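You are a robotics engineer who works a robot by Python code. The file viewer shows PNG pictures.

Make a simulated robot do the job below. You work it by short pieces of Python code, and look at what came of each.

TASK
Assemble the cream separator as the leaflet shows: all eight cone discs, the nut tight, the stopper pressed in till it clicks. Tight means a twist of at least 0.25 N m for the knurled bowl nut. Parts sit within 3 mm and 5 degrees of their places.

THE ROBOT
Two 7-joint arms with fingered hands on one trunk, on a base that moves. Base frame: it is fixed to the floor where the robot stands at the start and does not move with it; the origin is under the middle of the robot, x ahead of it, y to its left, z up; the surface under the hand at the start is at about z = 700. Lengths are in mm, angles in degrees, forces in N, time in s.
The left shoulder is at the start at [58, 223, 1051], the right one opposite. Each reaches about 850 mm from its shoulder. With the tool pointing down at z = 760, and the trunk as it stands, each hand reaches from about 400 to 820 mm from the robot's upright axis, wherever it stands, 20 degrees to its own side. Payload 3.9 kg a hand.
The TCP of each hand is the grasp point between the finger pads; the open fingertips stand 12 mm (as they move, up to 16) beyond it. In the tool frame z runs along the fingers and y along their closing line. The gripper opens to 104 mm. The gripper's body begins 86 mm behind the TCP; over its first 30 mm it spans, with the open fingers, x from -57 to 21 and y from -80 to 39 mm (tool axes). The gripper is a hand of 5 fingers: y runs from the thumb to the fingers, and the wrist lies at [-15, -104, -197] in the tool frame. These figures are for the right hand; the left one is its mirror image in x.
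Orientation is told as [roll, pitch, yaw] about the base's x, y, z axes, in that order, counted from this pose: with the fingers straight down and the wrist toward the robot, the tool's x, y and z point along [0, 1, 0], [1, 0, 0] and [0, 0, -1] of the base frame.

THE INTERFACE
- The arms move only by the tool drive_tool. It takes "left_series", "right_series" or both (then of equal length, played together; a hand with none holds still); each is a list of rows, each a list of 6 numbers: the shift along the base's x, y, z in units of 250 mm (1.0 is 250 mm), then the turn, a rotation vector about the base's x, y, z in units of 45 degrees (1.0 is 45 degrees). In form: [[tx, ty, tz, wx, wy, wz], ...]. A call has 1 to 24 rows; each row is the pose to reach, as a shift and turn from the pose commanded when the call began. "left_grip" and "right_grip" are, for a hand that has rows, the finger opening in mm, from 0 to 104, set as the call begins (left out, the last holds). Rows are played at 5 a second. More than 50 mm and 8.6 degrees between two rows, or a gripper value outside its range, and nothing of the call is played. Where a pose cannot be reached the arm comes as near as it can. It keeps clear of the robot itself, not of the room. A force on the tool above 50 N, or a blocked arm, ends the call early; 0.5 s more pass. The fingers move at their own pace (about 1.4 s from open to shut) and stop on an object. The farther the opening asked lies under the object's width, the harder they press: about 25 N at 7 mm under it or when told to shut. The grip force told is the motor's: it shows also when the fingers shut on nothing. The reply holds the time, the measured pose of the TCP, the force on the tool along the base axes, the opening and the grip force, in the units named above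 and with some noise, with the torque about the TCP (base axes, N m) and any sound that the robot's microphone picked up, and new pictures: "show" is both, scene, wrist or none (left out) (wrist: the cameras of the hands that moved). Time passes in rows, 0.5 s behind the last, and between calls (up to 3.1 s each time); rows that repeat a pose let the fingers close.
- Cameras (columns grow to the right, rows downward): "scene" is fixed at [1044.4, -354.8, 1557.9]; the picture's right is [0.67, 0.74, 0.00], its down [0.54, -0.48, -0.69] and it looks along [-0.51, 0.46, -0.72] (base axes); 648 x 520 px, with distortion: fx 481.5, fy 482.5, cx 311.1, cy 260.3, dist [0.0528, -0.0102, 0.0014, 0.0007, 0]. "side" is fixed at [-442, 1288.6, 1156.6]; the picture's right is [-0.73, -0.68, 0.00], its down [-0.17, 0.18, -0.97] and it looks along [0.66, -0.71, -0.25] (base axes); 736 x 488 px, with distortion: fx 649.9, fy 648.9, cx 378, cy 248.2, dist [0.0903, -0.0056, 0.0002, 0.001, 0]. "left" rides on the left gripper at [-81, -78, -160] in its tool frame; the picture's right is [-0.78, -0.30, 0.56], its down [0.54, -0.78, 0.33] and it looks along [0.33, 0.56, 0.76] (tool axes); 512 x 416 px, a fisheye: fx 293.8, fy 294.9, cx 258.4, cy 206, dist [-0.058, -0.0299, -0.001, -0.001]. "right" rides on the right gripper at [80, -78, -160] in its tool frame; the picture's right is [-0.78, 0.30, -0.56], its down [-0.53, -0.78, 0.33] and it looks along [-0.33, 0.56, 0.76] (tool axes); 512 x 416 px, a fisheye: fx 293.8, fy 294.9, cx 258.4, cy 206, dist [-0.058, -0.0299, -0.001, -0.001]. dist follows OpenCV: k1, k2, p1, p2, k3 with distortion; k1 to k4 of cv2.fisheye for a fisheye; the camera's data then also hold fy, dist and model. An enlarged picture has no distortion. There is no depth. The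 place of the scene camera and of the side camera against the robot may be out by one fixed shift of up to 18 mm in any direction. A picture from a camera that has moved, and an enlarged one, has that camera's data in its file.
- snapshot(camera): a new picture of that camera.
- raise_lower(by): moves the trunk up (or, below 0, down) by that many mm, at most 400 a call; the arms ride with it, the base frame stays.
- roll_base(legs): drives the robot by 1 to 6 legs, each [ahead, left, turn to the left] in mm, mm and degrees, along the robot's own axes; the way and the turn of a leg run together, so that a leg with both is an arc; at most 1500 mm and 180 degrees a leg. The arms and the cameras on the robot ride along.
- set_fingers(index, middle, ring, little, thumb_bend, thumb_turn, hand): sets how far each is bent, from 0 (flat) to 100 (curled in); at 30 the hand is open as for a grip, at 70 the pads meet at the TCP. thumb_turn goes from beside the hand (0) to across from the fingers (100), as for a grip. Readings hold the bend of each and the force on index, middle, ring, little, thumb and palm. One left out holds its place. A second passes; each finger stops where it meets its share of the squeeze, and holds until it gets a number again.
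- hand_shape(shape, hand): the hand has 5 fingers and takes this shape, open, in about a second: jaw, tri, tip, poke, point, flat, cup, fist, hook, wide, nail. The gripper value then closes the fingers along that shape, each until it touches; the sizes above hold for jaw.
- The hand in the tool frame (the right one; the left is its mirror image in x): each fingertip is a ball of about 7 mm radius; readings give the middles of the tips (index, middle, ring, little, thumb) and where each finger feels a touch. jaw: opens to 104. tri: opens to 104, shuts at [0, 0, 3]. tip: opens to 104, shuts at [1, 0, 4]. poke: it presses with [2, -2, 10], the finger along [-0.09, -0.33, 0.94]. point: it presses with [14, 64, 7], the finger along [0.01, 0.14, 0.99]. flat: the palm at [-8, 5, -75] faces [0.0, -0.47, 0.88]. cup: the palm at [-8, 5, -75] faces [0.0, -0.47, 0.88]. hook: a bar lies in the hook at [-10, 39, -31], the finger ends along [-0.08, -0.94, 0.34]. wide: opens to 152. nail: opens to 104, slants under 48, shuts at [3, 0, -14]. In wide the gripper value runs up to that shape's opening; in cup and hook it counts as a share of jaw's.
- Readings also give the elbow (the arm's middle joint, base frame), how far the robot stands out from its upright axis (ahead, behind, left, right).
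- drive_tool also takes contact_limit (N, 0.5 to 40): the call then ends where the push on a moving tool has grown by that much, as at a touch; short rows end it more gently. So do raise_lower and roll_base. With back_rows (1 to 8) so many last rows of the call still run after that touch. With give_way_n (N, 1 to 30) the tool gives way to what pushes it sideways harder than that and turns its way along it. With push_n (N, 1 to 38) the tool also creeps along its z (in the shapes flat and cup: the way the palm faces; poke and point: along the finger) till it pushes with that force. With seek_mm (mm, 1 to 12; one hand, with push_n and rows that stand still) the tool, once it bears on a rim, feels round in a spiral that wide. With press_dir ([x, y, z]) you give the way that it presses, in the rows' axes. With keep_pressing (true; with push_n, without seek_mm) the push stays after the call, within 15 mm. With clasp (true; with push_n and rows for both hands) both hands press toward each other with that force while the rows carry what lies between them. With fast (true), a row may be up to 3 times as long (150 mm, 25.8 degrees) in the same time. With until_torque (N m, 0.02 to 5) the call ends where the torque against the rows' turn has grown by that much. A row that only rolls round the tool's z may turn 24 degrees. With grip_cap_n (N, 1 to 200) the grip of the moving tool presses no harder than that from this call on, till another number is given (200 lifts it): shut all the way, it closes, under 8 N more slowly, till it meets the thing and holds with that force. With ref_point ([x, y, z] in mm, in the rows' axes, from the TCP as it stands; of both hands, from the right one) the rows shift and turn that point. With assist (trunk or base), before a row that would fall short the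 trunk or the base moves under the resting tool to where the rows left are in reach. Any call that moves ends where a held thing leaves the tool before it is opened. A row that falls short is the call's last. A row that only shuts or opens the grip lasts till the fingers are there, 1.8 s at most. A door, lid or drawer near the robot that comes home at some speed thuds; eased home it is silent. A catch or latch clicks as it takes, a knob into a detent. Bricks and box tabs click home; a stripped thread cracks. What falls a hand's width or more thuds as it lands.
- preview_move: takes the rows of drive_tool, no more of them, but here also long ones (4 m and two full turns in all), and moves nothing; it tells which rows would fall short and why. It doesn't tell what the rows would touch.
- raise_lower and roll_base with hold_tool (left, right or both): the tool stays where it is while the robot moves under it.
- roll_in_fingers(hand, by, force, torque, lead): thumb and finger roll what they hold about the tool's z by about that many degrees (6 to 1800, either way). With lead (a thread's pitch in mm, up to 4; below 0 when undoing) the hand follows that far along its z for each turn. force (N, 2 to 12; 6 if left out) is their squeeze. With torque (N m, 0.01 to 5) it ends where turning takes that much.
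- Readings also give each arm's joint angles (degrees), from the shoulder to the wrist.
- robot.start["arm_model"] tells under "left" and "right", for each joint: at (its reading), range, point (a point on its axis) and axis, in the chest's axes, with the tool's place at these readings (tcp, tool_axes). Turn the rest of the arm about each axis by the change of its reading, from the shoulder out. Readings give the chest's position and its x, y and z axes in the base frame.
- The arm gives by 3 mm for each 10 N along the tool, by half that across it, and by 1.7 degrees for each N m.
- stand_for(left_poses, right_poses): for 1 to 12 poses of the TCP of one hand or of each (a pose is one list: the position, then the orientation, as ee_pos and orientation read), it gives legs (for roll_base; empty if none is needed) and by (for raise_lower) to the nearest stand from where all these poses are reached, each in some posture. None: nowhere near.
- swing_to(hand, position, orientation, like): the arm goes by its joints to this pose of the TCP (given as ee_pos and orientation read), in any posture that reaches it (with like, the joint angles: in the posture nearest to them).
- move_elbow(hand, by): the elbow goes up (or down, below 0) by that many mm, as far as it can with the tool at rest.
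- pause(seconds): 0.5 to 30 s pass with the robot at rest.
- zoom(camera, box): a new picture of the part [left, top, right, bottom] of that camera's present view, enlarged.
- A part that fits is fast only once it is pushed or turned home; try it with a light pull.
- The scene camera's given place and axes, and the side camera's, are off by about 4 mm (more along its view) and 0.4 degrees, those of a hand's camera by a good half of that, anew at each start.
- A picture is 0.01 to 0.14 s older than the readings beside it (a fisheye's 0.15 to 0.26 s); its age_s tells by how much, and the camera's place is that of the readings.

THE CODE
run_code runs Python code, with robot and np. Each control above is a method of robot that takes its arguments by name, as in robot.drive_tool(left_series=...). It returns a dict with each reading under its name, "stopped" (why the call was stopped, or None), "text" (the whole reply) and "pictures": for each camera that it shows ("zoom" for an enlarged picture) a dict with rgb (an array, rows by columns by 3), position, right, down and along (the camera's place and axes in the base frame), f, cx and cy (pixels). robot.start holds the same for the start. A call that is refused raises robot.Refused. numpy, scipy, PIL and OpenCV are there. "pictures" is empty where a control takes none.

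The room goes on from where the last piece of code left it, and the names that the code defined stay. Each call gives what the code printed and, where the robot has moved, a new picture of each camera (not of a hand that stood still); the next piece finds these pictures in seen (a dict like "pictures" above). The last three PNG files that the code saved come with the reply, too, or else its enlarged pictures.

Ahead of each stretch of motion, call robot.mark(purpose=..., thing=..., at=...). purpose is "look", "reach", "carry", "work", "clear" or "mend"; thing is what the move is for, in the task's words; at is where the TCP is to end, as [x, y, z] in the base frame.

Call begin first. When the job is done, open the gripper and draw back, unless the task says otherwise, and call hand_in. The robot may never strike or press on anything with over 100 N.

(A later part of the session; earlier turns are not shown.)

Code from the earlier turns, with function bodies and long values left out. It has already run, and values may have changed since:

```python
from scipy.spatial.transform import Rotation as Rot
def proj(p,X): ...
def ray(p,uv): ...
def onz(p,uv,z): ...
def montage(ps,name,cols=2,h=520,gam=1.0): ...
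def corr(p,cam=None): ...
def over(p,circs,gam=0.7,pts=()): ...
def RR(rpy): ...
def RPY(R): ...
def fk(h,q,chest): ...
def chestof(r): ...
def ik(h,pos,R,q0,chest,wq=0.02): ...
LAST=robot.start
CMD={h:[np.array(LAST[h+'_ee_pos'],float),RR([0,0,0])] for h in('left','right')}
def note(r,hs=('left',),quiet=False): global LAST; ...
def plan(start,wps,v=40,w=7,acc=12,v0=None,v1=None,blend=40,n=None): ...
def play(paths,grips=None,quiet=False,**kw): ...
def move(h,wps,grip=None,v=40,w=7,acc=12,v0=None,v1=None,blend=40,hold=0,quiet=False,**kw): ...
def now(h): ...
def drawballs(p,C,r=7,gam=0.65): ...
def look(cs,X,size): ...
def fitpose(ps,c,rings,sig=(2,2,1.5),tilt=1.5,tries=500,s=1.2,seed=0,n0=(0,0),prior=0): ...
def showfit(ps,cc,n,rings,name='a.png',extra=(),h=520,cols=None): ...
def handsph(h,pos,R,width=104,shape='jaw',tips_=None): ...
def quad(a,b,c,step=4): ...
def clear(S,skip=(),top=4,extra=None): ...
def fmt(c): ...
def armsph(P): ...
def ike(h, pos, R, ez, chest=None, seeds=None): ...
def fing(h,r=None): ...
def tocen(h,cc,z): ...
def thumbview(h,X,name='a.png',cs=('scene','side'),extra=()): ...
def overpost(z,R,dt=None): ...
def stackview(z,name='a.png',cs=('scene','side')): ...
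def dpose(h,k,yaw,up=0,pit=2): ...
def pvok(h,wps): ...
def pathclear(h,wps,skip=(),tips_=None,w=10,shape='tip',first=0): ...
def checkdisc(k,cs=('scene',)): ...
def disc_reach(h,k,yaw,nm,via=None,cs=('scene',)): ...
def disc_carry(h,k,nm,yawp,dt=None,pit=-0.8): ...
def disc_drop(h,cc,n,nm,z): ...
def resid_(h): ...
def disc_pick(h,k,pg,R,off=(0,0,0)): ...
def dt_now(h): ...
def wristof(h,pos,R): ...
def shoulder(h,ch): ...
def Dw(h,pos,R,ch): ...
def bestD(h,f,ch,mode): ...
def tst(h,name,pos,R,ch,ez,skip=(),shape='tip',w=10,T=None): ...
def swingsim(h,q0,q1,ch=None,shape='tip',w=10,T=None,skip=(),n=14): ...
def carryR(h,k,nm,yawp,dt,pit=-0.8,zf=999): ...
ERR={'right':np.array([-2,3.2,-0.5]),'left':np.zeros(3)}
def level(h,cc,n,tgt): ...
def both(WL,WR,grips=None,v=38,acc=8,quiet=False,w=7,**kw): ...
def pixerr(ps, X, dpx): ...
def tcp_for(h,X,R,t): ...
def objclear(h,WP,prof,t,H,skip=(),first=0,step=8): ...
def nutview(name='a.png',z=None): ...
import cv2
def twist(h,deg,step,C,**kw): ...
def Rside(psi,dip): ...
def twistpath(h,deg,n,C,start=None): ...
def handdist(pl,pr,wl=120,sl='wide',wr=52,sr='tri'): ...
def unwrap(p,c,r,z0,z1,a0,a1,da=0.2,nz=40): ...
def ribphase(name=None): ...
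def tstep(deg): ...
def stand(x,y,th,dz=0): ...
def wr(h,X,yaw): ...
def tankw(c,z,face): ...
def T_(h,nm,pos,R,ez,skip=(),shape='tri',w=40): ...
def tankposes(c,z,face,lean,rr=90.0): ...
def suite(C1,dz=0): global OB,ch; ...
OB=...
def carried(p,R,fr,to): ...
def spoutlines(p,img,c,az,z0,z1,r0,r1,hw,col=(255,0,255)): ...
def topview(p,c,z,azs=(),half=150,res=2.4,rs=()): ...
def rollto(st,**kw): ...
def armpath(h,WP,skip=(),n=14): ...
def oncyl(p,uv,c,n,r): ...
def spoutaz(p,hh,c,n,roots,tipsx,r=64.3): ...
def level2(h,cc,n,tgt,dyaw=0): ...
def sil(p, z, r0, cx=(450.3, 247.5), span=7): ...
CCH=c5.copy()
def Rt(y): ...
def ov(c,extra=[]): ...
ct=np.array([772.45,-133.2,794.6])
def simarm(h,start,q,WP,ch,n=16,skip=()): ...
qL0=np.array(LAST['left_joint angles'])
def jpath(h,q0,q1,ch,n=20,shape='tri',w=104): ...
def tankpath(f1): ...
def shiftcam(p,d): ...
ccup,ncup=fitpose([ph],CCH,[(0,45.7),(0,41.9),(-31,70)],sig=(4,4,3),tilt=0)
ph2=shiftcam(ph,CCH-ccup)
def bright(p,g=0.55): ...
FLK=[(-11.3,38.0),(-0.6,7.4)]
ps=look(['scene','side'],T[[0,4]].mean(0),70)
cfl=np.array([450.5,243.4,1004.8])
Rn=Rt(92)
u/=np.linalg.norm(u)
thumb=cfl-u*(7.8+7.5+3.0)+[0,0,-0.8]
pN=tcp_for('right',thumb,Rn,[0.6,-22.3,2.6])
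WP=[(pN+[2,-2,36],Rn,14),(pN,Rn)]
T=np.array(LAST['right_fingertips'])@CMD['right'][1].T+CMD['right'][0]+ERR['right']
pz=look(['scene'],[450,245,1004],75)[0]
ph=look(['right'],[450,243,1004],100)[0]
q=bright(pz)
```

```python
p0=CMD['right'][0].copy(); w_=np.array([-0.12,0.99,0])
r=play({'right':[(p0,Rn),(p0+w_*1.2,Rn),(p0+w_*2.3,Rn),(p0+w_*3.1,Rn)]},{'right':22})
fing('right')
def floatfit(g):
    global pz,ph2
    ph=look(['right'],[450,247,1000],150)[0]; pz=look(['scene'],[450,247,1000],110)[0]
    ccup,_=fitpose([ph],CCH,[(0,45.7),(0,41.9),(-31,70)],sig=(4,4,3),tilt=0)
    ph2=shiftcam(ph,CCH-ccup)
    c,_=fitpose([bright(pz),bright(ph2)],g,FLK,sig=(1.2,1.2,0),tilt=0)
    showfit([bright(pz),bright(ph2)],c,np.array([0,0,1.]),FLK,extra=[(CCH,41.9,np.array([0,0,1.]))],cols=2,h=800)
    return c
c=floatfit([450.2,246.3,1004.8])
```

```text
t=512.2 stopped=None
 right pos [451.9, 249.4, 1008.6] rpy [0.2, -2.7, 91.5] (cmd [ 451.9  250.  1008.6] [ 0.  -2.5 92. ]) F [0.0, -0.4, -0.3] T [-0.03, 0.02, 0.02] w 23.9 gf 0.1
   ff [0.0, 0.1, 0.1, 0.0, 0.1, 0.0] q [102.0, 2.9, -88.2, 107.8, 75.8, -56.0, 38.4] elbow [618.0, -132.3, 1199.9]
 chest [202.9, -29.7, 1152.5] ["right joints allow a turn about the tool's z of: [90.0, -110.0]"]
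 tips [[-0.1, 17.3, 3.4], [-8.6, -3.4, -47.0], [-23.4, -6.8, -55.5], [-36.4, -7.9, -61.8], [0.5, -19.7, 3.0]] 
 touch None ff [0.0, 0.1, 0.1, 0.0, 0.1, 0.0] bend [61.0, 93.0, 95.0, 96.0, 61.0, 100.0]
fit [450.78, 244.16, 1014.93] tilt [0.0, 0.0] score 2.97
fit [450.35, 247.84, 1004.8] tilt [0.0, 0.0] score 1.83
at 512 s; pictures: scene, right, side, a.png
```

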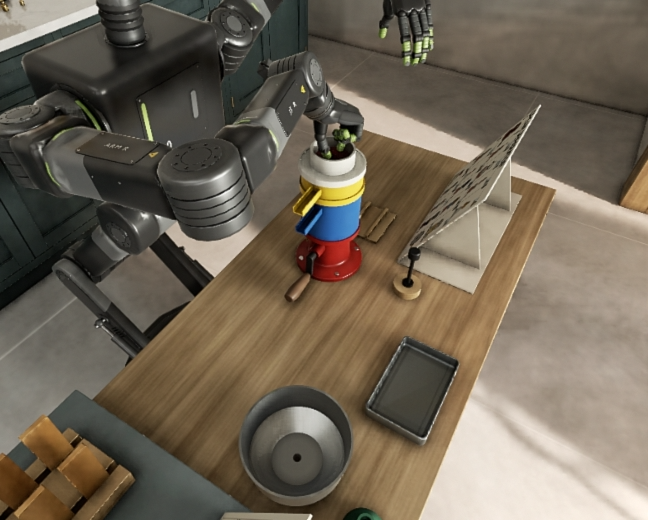

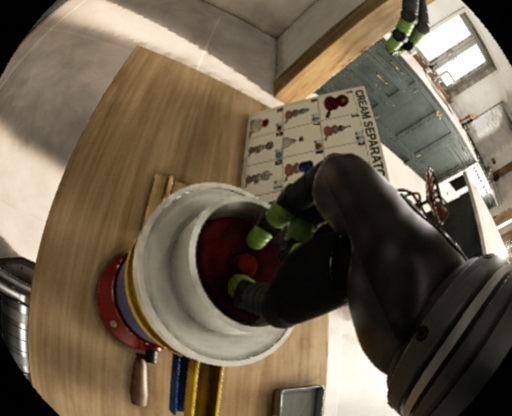

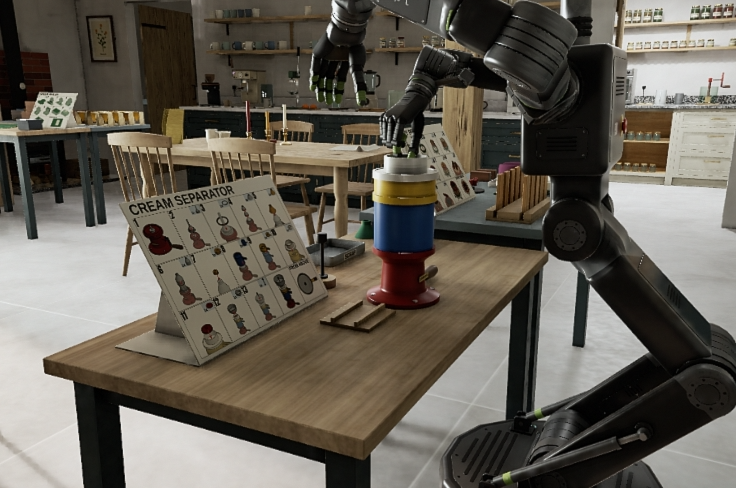

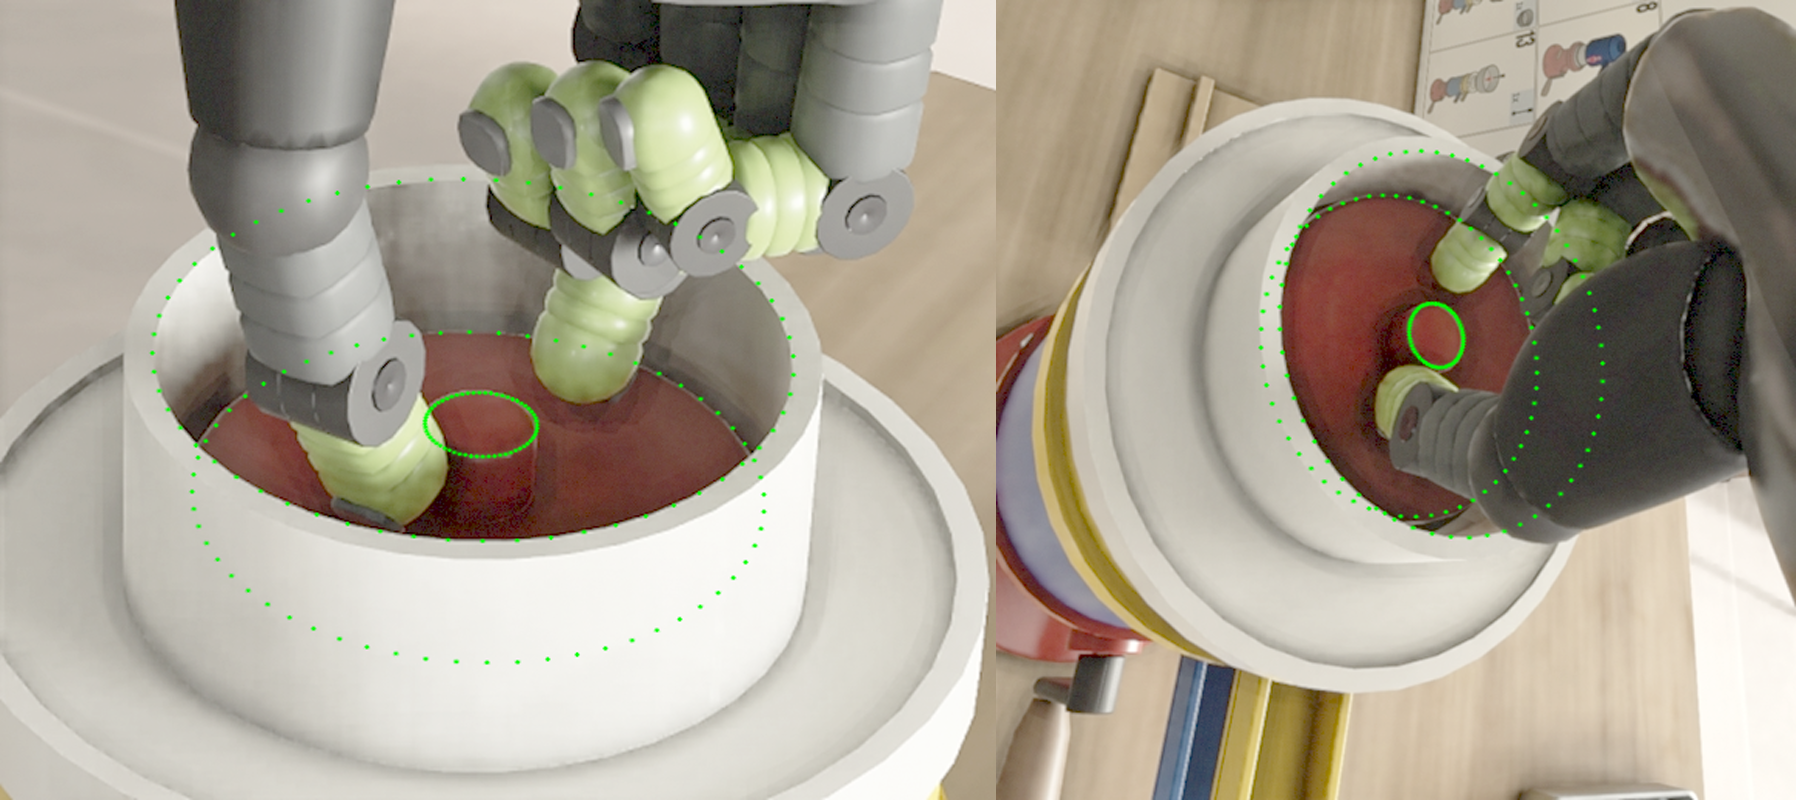

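```python
CFL=c.copy()
ERR['right']=np.array([-2.6,3.0,-0.4])
Qx=Rot.from_euler('x',-6,degrees=True).as_matrix()
def tp2(c,z,face,lean=20):
    (a,Ra),(b,Rb)=tankposes(c,z,face,lean,rr=88.0); Ra=Ra@Qx; Rb=Rb@Qx
    t=np.array([0,0,3.3])
    return (a-Ra@t,Ra),(b-Rb@t,Rb)       # z = height of the fingertip centres
(pl,Rl),(pr,Rr)=tp2(ct,772,30)
prc=pr-ERR['right']; plc=pl-ERR['left']; print(prc,RPY(Rr),plc,RPY(Rl))
p0=CMD['right'][0].copy()
W0=[(p0+[0,-1.6,0.5],Rn,1),(p0+[0,-2,52],Rn,20)]
def mixR(A,B,t): return Rot.from_rotvec(Rot.from_matrix(B@A.T).as_rotvec()*t).as_matrix()@A
W1=[(np.array([600,60,1062.]),mixR(Rn,Rr,0.4),100),(prc+[-14,10,130],Rr,60),(prc+[0,0,50],Rr)]
print(pvok('right',W0+W1+[(prc,Rr)]),pathclear('right',W0+W1,w=24,shape='tip',first=3))
for a in armpath('right',W0+W1+[(prc,Rr)],n=10): print(a)
print(fmt(clear(handsph('right',pr+[0,0,50],Rr,104,'tri'),(),3)),'|',fmt(clear(handsph('right',pr,Rr,34,'tri'),(),4)),'|',fmt(clear(handsph('left',pl,Rl,34,'tri'),(),4)))
qg,e,P=ike('left',pl,Rl,1180,chestof(LAST),[[100,-11,-134,81,43,-20,52]]); print(qg.round(),e,P[3],fmt(clear(armsph(P),(),2)))
o=simarm('left',[pl,Rl],qg,[(pl+[-30,40,310],Rl)],chestof(LAST),n=8); qh=o[-1][0]; print(qh.round(),o[-1][1][3],jpath('left',qL0,qh,chestof(LAST)))
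```

```text
[ 818.3 -213.3  775.5] [-20.1  -5.6 122.1] [729.7 -58.5 774.9] [ 20.1  -5.6 -62.1]
True (24.8, 'tank', 49)
([612, -132, 1220], 'stack', 191, -58)
([629, -208, 1214], 'stack', 234, -59)
([628, -293, 1190], 'rack', 216, -59)
([607, -366, 1162], 'rack', 175, -60)
([577, -420, 1136], 'rack', 149, -61)
([551, -451, 1119], 'rack', 132, -64)
([539, -461, 1107], 'rack', 120, -69)
([545, -452, 1090], 'rack', 103, -75)
([554, -429, 1058], 'rack', 71, -74)
([557, -417, 1042], 'rack', 55, -73)
tank:51 rack:95 table:110 | tank:13 table:63 rack:92 green:116 | tank:13 table:63 tray:94 spouts:105
[ 101.  -16. -143.   77.    8.  -14.   97.] 4.751334068662801e-13 [ 500.6  187.4 1180. ] spouts:72 stack:92
[ 132.    8. -115.   96.  104.  -28.    4.] [ 414.3  296.4 1348.3] ((176, 'stack', np.float64(0.68)), (111, 'stack', np.float64(0.42)), [[396, 469, 1130], [512, 408, 1103], [613, 290, 1111], [669, 147, 1122], [687, 30, 1108]])
at 512 s; pictures: scene, side
```

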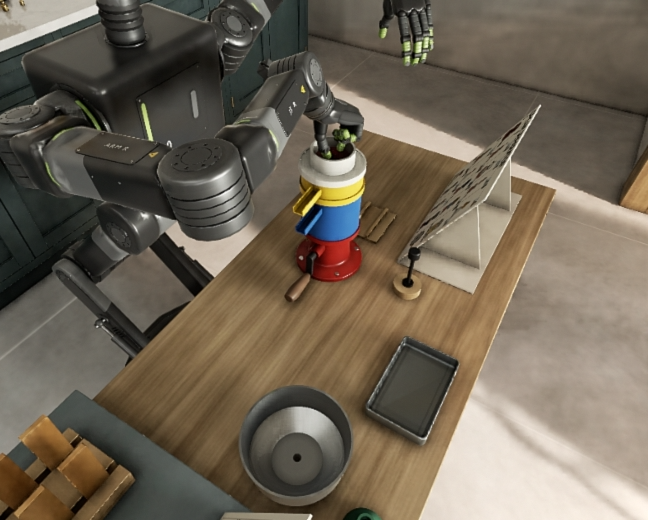

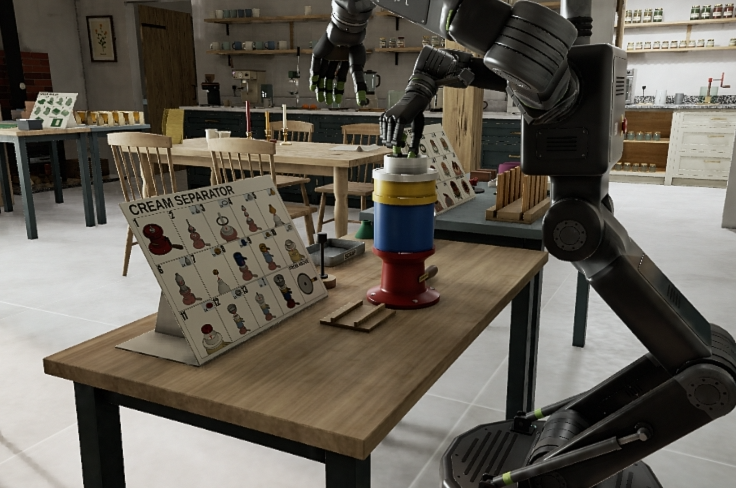

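```python
ch=chestof(LAST)
def tp3(c,z,face,leanL,leanR,tilt=6):
    Qx=Rot.from_euler('x',-tilt,degrees=True).as_matrix(); t=np.array([0,0,3.3])
    (a,Ra),_=tankposes(c,z,face,leanL,rr=88.0); _,(b,Rb)=tankposes(c,z,face,leanR,rr=88.0); Ra=Ra@Qx; Rb=Rb@Qx
    return (a-Ra@t,Ra),(b-Rb@t,Rb)
for face in (30,38):
  for leanL in (-8,0,8,30):
    (pl,Rl),(pr,Rr)=tp3(ct,772,face,leanL,20,5)
    qg,e,P=ike('left',pl,Rl,1175,ch,[[100,-11,-134,81,43,-20,52],[100,-16,-138,65,120,-20,-10]])
    o=simarm('left',[pl,Rl],qg,[(pl+[-30,40,310],Rl)],ch,n=8); qh=o[-1][0]
    o3=simarm('left',[pl+[-30,40,310],Rl],qh,[(pl+[-5,5,100],Rl),(pl,Rl)],ch,n=12)
    ql=o3[-1][0]; mx=999
    for c_,Rm in plan([np.array([ct[0],ct[1],772.]),RR([0,0,face])],[(np.array([ct[0]-10,ct[1]+10,930.]),RR([0,0,face]),60),(np.array([620,60,1115.]),RR([0,0,(face+12)/2]),100),(np.array([450.1,247,1105.]),RR([0,0,12]),5),(np.array([450.1,247,1078.]),RR([0,0,12]))],n=16):
        (a,Ra),_=tp3(c_,c_[2],RPY(Rm)[2],leanL,20,5); ql,el,_,PL=ik('left',a,Ra,ql,ch); mx=min(mx,clear(armsph(PL),('tank',),1)[0][1])
    print(face,leanL,'e%.1f'%e,'hover',qh.round().astype(int).tolist(),'grip',o3[-1][0].round().astype(int).tolist(),o3[-1][1][3].round(),o3[-1][2],round(o3[-1][3]),'| place',ql.round().astype(int).tolist(),PL[3].round(),round(mx),round(el,1))
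```

```text
30 -8 e0.0 hover [131, 2, -127, 76, -8, 41, 139] grip [89, -9, -128, 55, -24, 25, 128] [ 498.  227. 1116.] stack 28 | place [147, 74, -132, 109, -33, 83, 118] [ 150.  510. 1229.] 42 0.0
30 0 e0.0 hover [133, 4, -124, 82, -21, 34, 146] grip [92, -8, -130, 63, -38, 15, 140] [ 499.  229. 1133.] stack 46 | place [146, 79, -126, 113, -38, 81, 118] [ 131.  513. 1204.] 60 0.0
30 8 e0.0 hover [124, 9, -109, 88, 120, -38, -9] grip [94, -8, -130, 70, 95, -11, 2] [ 500.  230. 1140.] stack 53 | place [125, 85, -100, 118, 136, -80, -62] [ 115.  515. 1172.] 66 0.0
30 30 e0.0 hover [146, -2, -129, 101, 91, -14, 25] grip [91, -8, -127, 81, 22, -31, 56] [ 499.  231. 1124.] stack 37 | place [148, 100, -117, 130, 127, -72, -70] [  63.  499. 1115.] 51 0.0
38 -8 e0.0 hover [129, 7, -119, 84, 149, -35, -16] grip [91, -7, -129, 64, 139, -15, -28] [ 498.  235. 1129.] stack 41 | place [137, 76, -119, 109, 144, -85, -59] [ 154.  514. 1211.] 56 0.0
38 0 e0.0 hover [125, 9, -109, 88, 121, -38, 2] grip [94, -8, -130, 70, 96, -11, 13] [ 500.  230. 1141.] stack 54 | place [120, 81, -97, 113, 138, -84, -58] [ 138.  517. 1180.] 67 0.0
38 8 e0.0 hover [127, 9, -109, 92, 109, -36, 10] grip [92, -7, -126, 75, 57, -18, 43] [ 499.  235. 1134.] stack 47 | place [122, 85, -97, 118, 136, -80, -61] [ 116.  515. 1171.] 60 0.0
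38 30 e0.0 hover [131, 5, -109, 103, 74, -43, 34] grip [86, -8, -121, 82, 24, -43, 54] [ 496.  228. 1100.] stack 13 | place [135, 99, -106, 130, 128, -70, -72] [  57.  498. 1126.] 25 0.0
at 512 s; pictures: none, as the robot has not moved
```

```python
for dz in (50,70,90):
  chz=(ch[0]+[0,0,dz],ch[1])
  for face,leanL in ((30,8),(34,8),(38,4)):
    (pl,Rl),(pr,Rr)=tp3(ct,772,face,leanL,20,5)
    qg,e,P=ike('left',pl,Rl,1215,chz,[[100,-11,-134,81,43,-20,52],[100,-16,-138,65,100,-20,10]])
    o=simarm('left',[pl,Rl],qg,[(pl+[-30,40,330],Rl)],chz,n=8); qh=o[-1][0]
    o3=simarm('left',[pl+[-30,40,330],Rl],qh,[(pl+[-5,5,100],Rl),(pl,Rl)],chz,n=12)
    W1=[(np.array([600,60,1062.+dz*0.5]),mixR(Rn,Rr,0.4),100),(pr+[-14,10,130],Rr,60),(pr,Rr)]
    o2=simarm('right',[CMD['right'][0]+[0,0,52+dz],Rn],[108,3,-84,108,82,-62,35],W1,chz)
    print(dz,face,leanL,'hover',qh.round().astype(int).tolist(),'grip',o3[-1][0].round().astype(int).tolist(),o3[-1][1][3].round(),o3[-1][2],round(o3[-1][3]),'| R',o2[-1][0].round().astype(int).tolist(),o2[-1][1][3].round(),round(o2[-1][3]),round(o2[-1][4],1))
  for yaw in (90,105):
    tst('right','stop',[645.4,312.2,820],RR([0,0,yaw]),chz,1100,skip=('stopper','stand'),shape='tri',w=44)
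```

```text
50 30 8 hover [121, 10, -110, 89, 115, -35, -6] grip [84, -8, -127, 62, 92, -12, -4] [ 494.  228. 1138.] stack 50 | R [58, 49, -72, 49, 128, -70, -130] [ 560. -400. 1073.] 74 0.0
50 34 8 hover [122, 9, -110, 92, 108, -35, 4] grip [84, -8, -127, 65, 68, -13, 24] [ 494.  228. 1140.] stack 53 | R [59, 45, -72, 43, 126, -75, -134] [ 570. -381. 1070.] 78 0.0
50 38 4 hover [122, 9, -109, 92, 108, -36, 10] grip [84, -8, -127, 66, 69, -14, 28] [ 494.  228. 1140.] stack 52 | R [61, 41, -71, 35, 125, -81, -139] [ 581. -358. 1069.] 84 0.0
  stop   right err 0.0 [75, -10, -98, 47, 93, -39, -21] elbow [ 574.  -71. 1100.] | arm stack:106 spouts:114 | hand leaflet:8 stack:19
  stop   right err 0.0 [75, -15, -96, 33, 110, -48, -52] elbow [ 558.  -46. 1100.] | arm spouts:118 stack:123 | hand leaflet:11 stack:47
70 30 8 hover [119, 10, -110, 90, 111, -33, -4] grip [80, -8, -125, 59, 93, -12, -9] [ 489.  226. 1135.] stack 48 | R [57, 46, -73, 45, 129, -70, -133] [ 562. -388. 1084.] 80 0.0
70 34 8 hover [121, 9, -111, 93, 105, -33, 6] grip [80, -8, -126, 62, 69, -13, 19] [ 490.  226. 1139.] stack 51 | R [58, 42, -72, 37, 127, -75, -138] [ 573. -367. 1081.] 86 0.0
70 38 4 hover [120, 9, -110, 93, 104, -34, 12] grip [80, -8, -126, 62, 70, -14, 24] [ 490.  226. 1138.] stack 51 | R [61, 37, -72, 28, 125, -81, -143] [ 585. -339. 1080.] 95 0.0
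  stop   right err 0.0 [71, -11, -93, 43, 89, -40, -24] elbow [ 564.  -67. 1100.] | arm stack:105 spouts:110 | hand leaflet:8 stack:19
  stop   right err 0.0 [70, -17, -86, 27, 100, -50, -56] elbow [ 542.  -38. 1100.] | arm spouts:112 stack:119 | hand leaflet:11 stack:47
90 30 8 hover [130, 2, -128, 91, -39, 19, 157] grip [79, -11, -132, 55, -68, 8, 158] [ 489.  209. 1152.] stack 65 | R [56, 43, -73, 39, 130, -70, -137] [ 565. -374. 1093.] 87 0.0
90 34 8 hover [119, 9, -112, 94, 100, -32, 9] grip [76, -8, -124, 58, 71, -13, 12] [ 483.  223. 1136.] stack 48 | R [58, 39, -72, 30, 128, -76, -142] [ 576. -348. 1091.] 95 0.0
90 38 4 hover [118, 9, -111, 94, 100, -33, 15] grip [76, -8, -123, 58, 72, -14, 17] [ 483.  223. 1136.] stack 48 | R [61, 31, -72, 16, 126, -84, -149] [ 591. -306. 1092.] 110 0.1
  stop   right err 0.0 [66, -13, -87, 39, 83, -41, -28] elbow [ 549.  -62. 1100.] | arm stack:104 spouts:105 | hand leaflet:8 stack:19
  stop   right err 1.3 [69, -20, -90, 21, 107, -49, -62] elbow [ 530.  -26. 1117.] | arm spouts:112 stack:117 | hand leaflet:11 stack:47
at 512 s; pictures: none, as the robot has not moved
```

```python
FACE,LL,LR=34,8,20
(pl,Rl),(pr,Rr)=tp3(ct,772,FACE,LL,LR,5)
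prc=pr-ERR['right']; plc=pl-ERR['left']
p0=CMD['right'][0].copy()
W0=[(p0+[0,-1.6,0.6],Rn,1),(p0+[0,-2,48],Rn,10),(p0+[14,-20,58],Rn)]
robot.mark(purpose='clear',thing='red float',at=(p0+[14,-20,58]).tolist())
rows=[(p0+[0,-1.5,0.5],Rn)]+plan([p0+[0,-1.5,0.5],Rn],W0[1:],v=20,acc=6)
r=play({'right':rows},quiet=True)
robot.mark(purpose='reach',thing='tank',at=prc.tolist())
r=note(robot.hand_shape(shape='tri',hand='right'),quiet=True)
c=floatfit([450.3,247.8,1004.8])
W1=[(np.array([610,50,1050.]),mixR(Rn,Rr,0.4),110),(prc+[-10,8,120],Rr,60),(prc,Rr)]
print(pvok('right',W1),pathclear('right',W1,skip=('tank',),w=70,shape='tri'))
for a in armpath('right',W1,n=6): print(a)
```

```text
fit [451.06, 242.21, 1012.7] tilt [0.0, 0.0] score 4.88
fit [450.63, 246.98, 1004.8] tilt [0.0, 0.0] score 2.41
True (38.3, 'stack', 4)
([632, -232, 1209], 'stack', 247, -59)
([614, -352, 1164], 'rack', 179, -60)
([572, -427, 1128], 'rack', 140, -63)
([549, -452, 1106], 'rack', 118, -70)
([559, -430, 1074], 'rack', 87, -78)
([566, -403, 1042], 'rack', 54, -76)
at 515 s; pictures: scene, right, side, a.png
```

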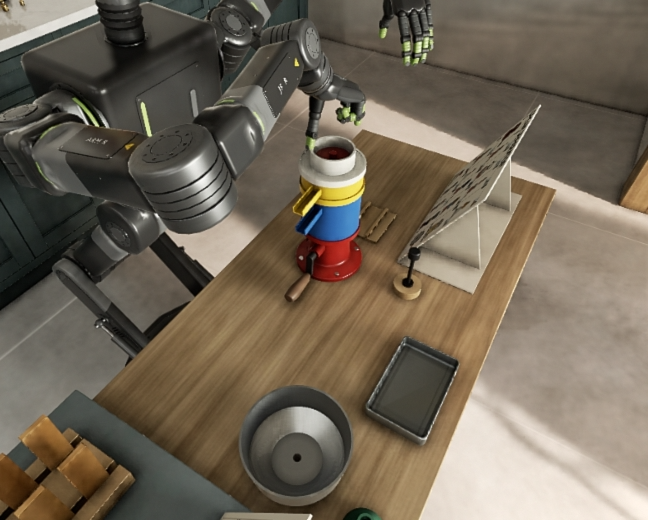

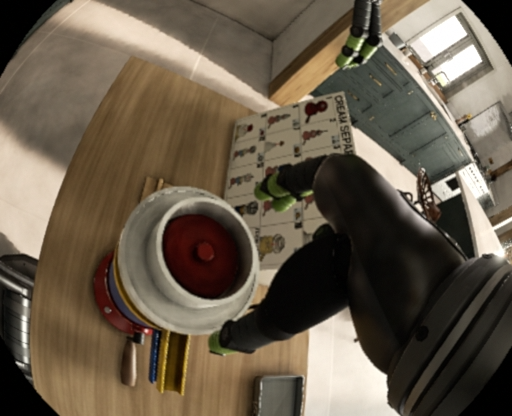

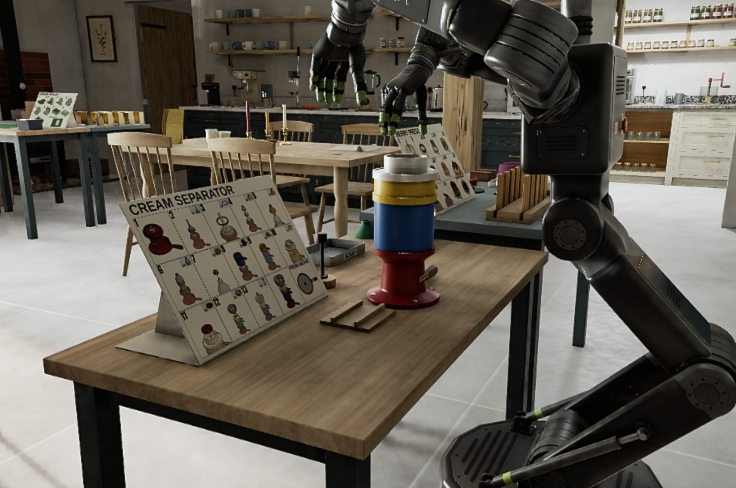

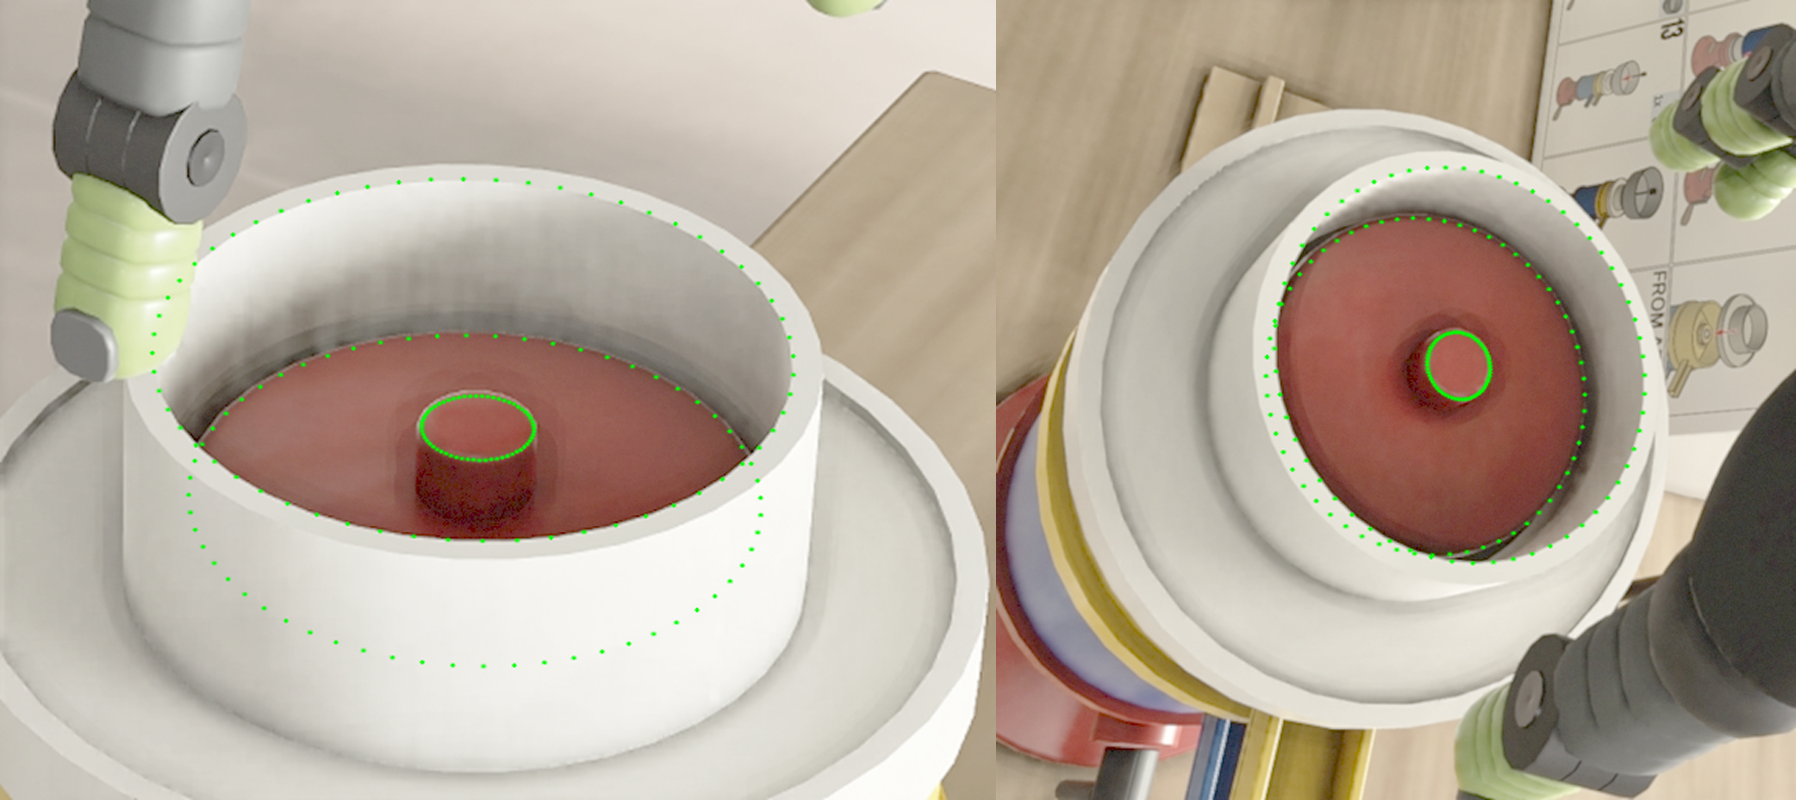

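```python
CFL=c.copy()
W1=[(np.array([610,50,1050.]),mixR(Rn,Rr,0.4),110),(prc+[-10,8,130],Rr,50),(prc+[0,0,52],Rr)]
r=move('right',W1,grip=36,v=38,acc=7,grip_cap_n=14)
fing('right')
ch=chestof(LAST)
qg,e,P=ike('left',pl,Rl,1178,ch,[[100,-11,-134,81,43,-20,52],[100,-16,-138,65,100,-20,10]])
pHL=plc+[-30,40,315]
o=simarm('left',[pl,Rl],qg,[(pHL,Rl)],ch,n=8); qh=o[-1][0]
print(qh.round(1),o[-1][1][3],jpath('left',np.array(LAST['left_joint angles']),qh,ch),pHL,RPY(Rl))
```

```text
t=520.8 stopped=None
 right pos [821.6, -209.4, 827.7] rpy [-20.0, -5.0, 125.4] (cmd [ 823.5 -210.   827.5] [-20.1  -4.7 125.7]) F [-0.6, 0.3, 0.1] T [-0.01, -0.01, -0.01] w 36.7 gf 0.1
   ff [0.1, 0.0, 0.0, 0.0, 0.0, 0.0] q [66.2, 54.8, -70.1, 59.2, 125.0, -78.0, -120.6] elbow [563.9, -424.0, 1068.0]
 chest [203.6, -31.9, 1154.1] ["right joints allow a turn about the tool's z of: [70.0, -80.0]"]
 tips [[7.8, 24.8, 4.5], [-8.9, 24.1, 4.0], [-25.6, -6.9, -55.9], [-36.4, -7.9, -61.8], [0.1, -26.2, 3.4]] 
 touch None ff [0.1, 0.0, 0.0, 0.0, 0.0, 0.0] bend [56.0, 57.0, 95.0, 96.0, 55.0, 100.0]
[ 123.8    9.9 -106.2   89.6  111.7  -39.2    1.2] [ 433.6  310.5 1314.3] ((168, 'stack', np.float64(0.74)), (111, 'stack', np.float64(0.42)), [[396, 469, 1132], [504, 413, 1106], [603, 305, 1109], [664, 169, 1119], [686, 43, 1111]]) [ 695.1  -21.5 1090.1] [  8.   -5.  -56.7]
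at 521 s; pictures: scene, right, side
```

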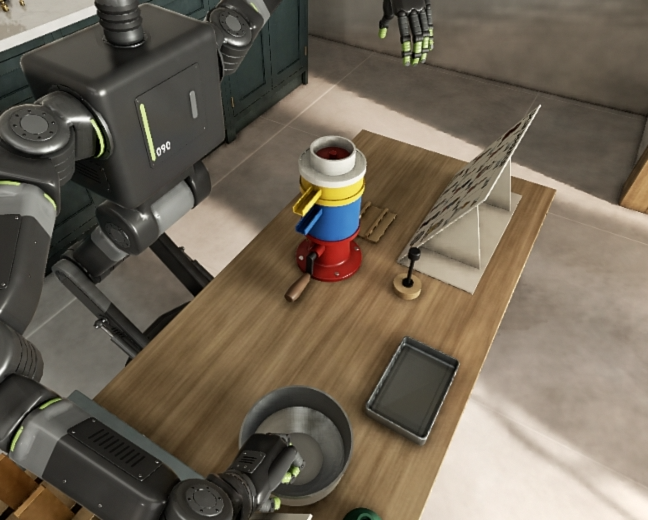

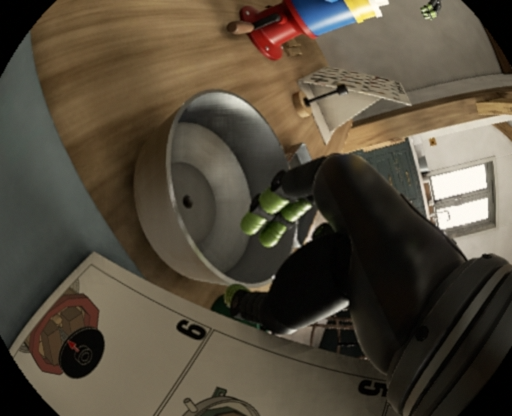

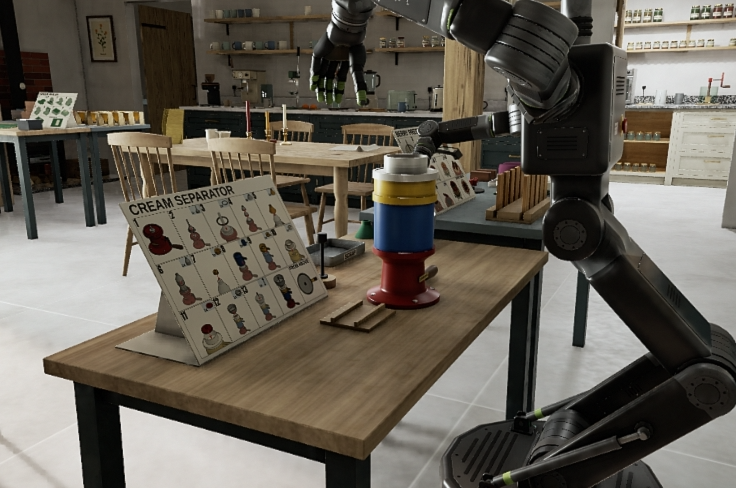

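```python
a=corr(robot.zoom(camera='side',box=[380,105,500,215])['pictures']['zoom'],'side')
b=corr(robot.zoom(camera='scene',box=[170,420,400,520])['pictures']['zoom'],'scene')
now('right'); hc=corr(robot.zoom(camera='right',box=[0,200,400,416])['pictures']['zoom'],'right')
for nm,p in(('a.png',a),('b.png',b),('c.png',hc)):
    print(p['rgb'].shape); montage([bright(p,0.7)['rgb']],nm,cols=1,h=2*p['rgb'].shape[0])
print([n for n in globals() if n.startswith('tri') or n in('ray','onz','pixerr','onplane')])
```

```text
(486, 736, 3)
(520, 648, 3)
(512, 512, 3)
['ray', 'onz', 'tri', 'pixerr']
at 521 s; pictures: a.png, b.png, c.png
```

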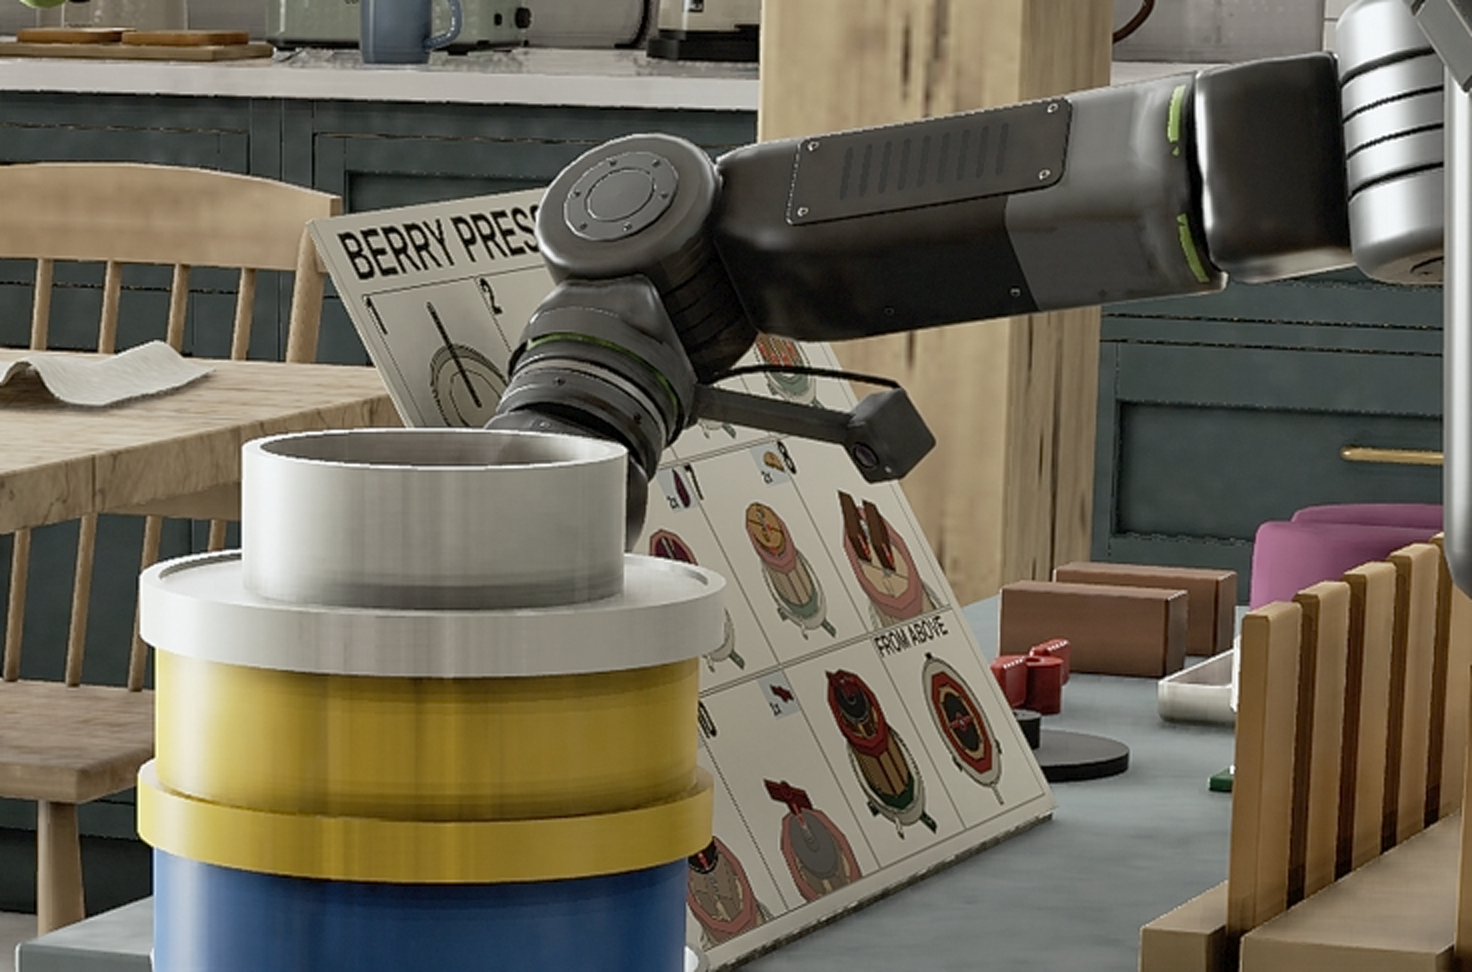

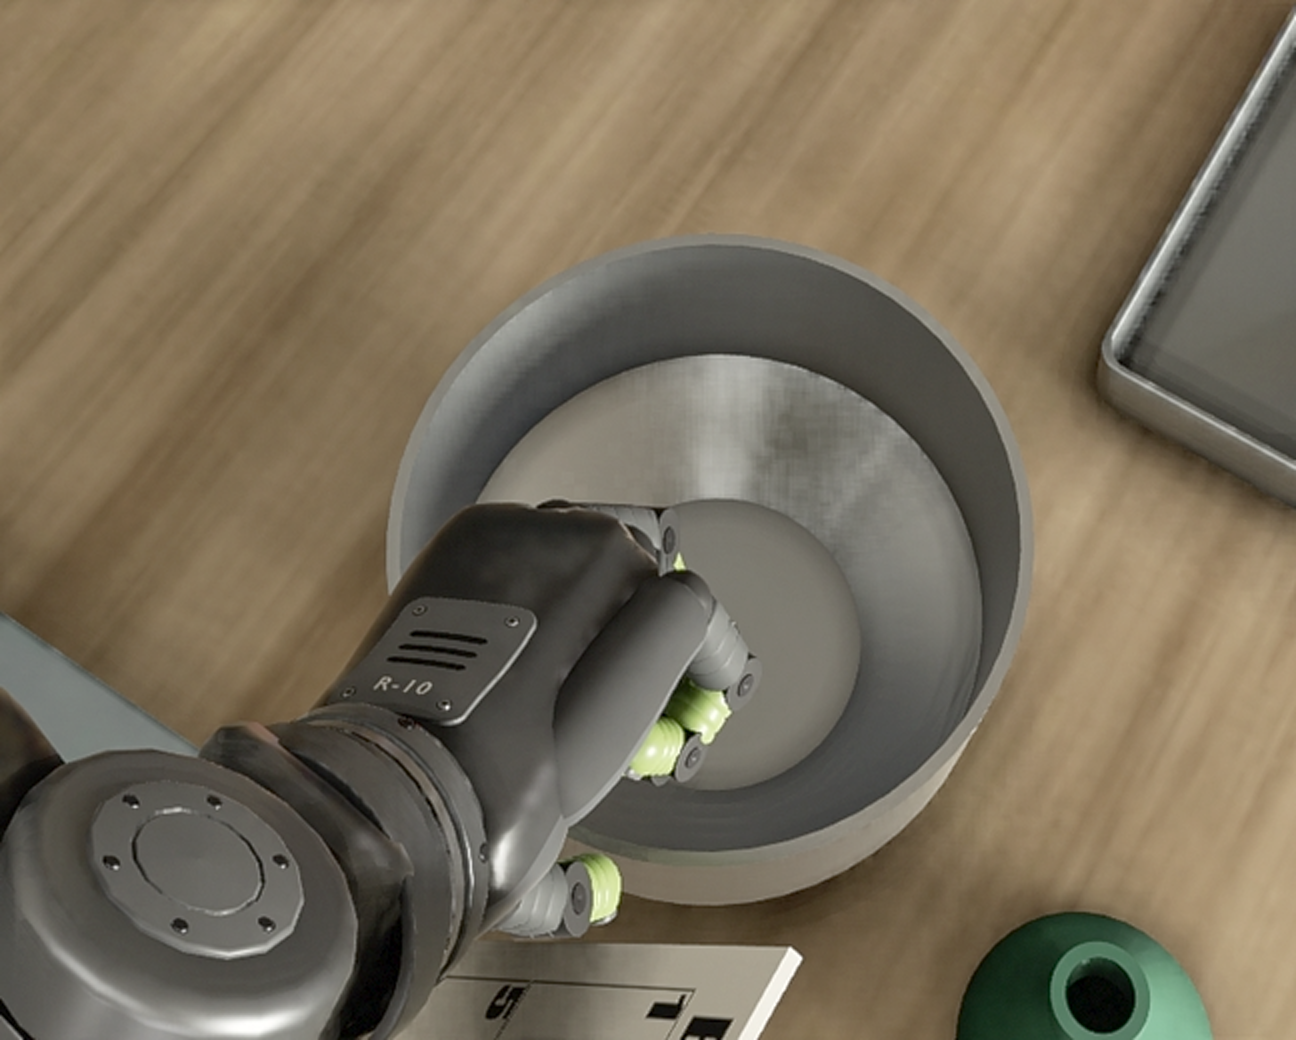

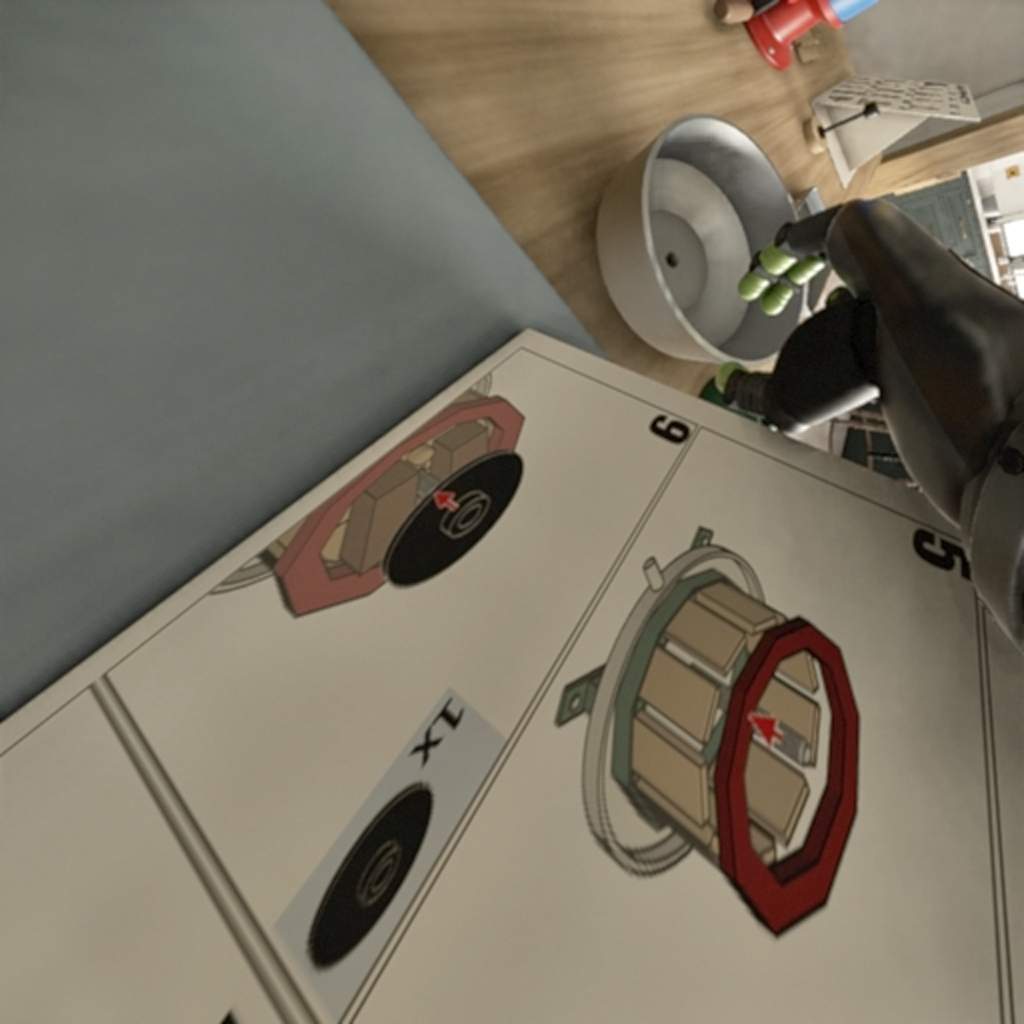

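```python
hc2=shiftcam(hc,ERR['right'])
def tri2(obs):
    A=np.zeros((3,3)); B=np.zeros(3)
    for p,uv in obs:
        d=ray(p,np.array(uv,float)); d=d/np.linalg.norm(d); M=np.eye(3)-np.outer(d,d); A+=M; B+=M@np.array(p['position'])
    X=np.linalg.solve(A,B); return X,[round(float(np.linalg.norm(np.cross(X-p['position'],ray(p,np.array(uv,float))/np.linalg.norm(ray(p,np.array(uv,float)))))),1) for p,uv in obs]
TLc,e=tri2([(a,(156,111)),(b,(393.5,473.5))]); print('top-left',TLc,e)
P5,e=tri2([(b,(251.5,500)),(hc2,(469,276))]); print('5',P5,e)
P1,e=tri2([(a,(188,158)),(b,(333,504))]); print('1',P1,e)
def planeof(p,u,v):
    n=np.cross(ray(p,np.array(u,float)),ray(p,np.array(v,float))); return n/np.linalg.norm(n)
n1_=planeof(b,(393.5,473.5),(225,471)); n2_=planeof(hc2,(263.5,164.5),(478,263)); n3_=planeof(a,(156,111),(207,214))
for x,y in((n1_,n2_),(n1_,n3_),(n2_,n3_)):
    d=np.cross(x,y); d/=np.linalg.norm(d); print(d*np.sign(d[2]))
# bottom-left corner: hand camera's ray meets the scene camera's edge plane
d=ray(hc2,np.array([263.5,164.5])); o=np.array(hc2['position']); BLc=o+d*(((np.array(b['position'])-o)@n1_)/(d@n1_)); print('bottom-left',BLc)
BRc=onz(a,np.array([528,404.]),BLc[2]); print('bottom-right',BRc)
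print(OB['rack'].min(0),OB['rack'].max(0))
```

```text
top-left [ 920.2 -236.3 1023.4] [0.4, 0.4]
5 [ 864.7 -269.4  912.9] [2.4, 2.4]
1 [ 905.7 -254.2  990.5] [0.2, 0.2]
[ 0.3 -0.   0.9]
[0.5 0.1 0.9]
[0.5 0.1 0.9]
bottom-left [ 775.6 -300.1  806.5]
bottom-right [ 756.8 -470.   806.5]
[ 535. -648.  780.] [ 706.4 -378.6  915. ]
at 521 s; pictures: none, as the robot has not moved
```

```python
d=ray(hc2,np.array([263.5,164.5])); o=np.array(hc2['position']); BLc=o+d*(((np.array(a['position'])-o)@n3_)/(d@n3_)); print('bottom-left',BLc,np.linalg.norm(BLc-TLc))
dd=np.cross(n1_,n3_); dd/=np.linalg.norm(dd); dd*=np.sign(dd[2]); print(dd.round(3).tolist())
BL2,e=tri2([(hc2,(263.5,164.5)),({'position':TLc,'_d':dd},None)]) if False else (None,None)
# nearest point between the edge line and the hand camera's ray
A=np.c_[dd,-d]; s=np.linalg.lstsq(A,o-TLc,rcond=None)[0]; print('edge-line',TLc+dd*s[0],np.linalg.norm(TLc+dd*s[0]-o-d*s[1]))
B2=onz(hc2,np.array([0,361.]),BLc[2]); print('bottom edge pt',B2,(B2-BLc)/np.linalg.norm(B2-BLc))
BRc=onz(a,np.array([528,404.]),BLc[2]); print('bottom-right',BRc,(BRc-BLc)/np.linalg.norm(BRc-BLc))
e1=(B2-BLc)/np.linalg.norm(B2-BLc); print('angle',np.degrees(np.arccos(e1@(TLc-BLc)/np.linalg.norm(TLc-BLc))))
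nn=np.cross(e1,TLc-BLc); nn/=np.linalg.norm(nn); print('5 off plane',(P5-BLc)@nn,'1',(P1-BLc)@nn,nn)
OB['leaf2']=quad(BLc,TLc,BLc+e1*380,4)
ch=chestof(LAST); q=np.array(LAST['right_joint angles'])
S=handsph('right',CMD['right'][0]+ERR['right'],CMD['right'][1],36,'tri'); print('now hand',fmt(clear(S,(),3)),S[clear(S,(),1)[0][2]],'arm',fmt(clear(armsph(fk('right',q,ch)[0]),(),2)))
S=handsph('right',pr,Rr,36,'tri'); print('grip hand',fmt(clear(S,('tank',),3)),S[clear(S,('tank',),1)[0][2]])
montage([over(bright(p,0.7),[]) for p in (b,)],'a.png',cols=1,h=300)
im=bright(hc2,0.7)['rgb'].copy()
for X in quad(BLc,TLc,BLc+e1*380,25):
    if (X-hc2['position'])@hc2['along']>10:
        u=proj(hc2,X)[0]
        if np.all(np.abs(u)<3000): cv2.circle(im,(int(u[0]),int(u[1])),2,(0,255,0),-1)
im2=bright(a,0.7)['rgb'].copy()
for X in quad(BLc,TLc,BLc+e1*380,25):
    u=proj(a,X)[0]; cv2.circle(im2,(int(u[0]),int(u[1])),2,(0,255,0),-1)
montage([im,im2],'a.png',cols=2,h=620)
```

```text
bottom-left [ 779.2 -282.2  762.3] 300.27031052645873
[0.477, 0.145, 0.867]
edge-line [ 777.1 -279.9  763.1] 3.1697620677456797
bottom edge pt [ 812.4 -395.7  762.3] [ 0.3 -1.   0. ]
bottom-right [ 908.  -691.6  762.3] [ 0.3 -1.   0. ]
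angle 90.8399240309293
5 off plane -0.14528923128462864 1 0.2726582280271958 [-0.8 -0.2  0.5]
now hand leaf2:-5 tank:27 rack:109 [ 832.2 -254.9  872.    15. ] arm leaf2:37 rack:78
grip hand leaf2:-11 table:63 rack:105 [ 834.5 -281.8  902.8   34. ]
at 521 s; pictures: a.png
```

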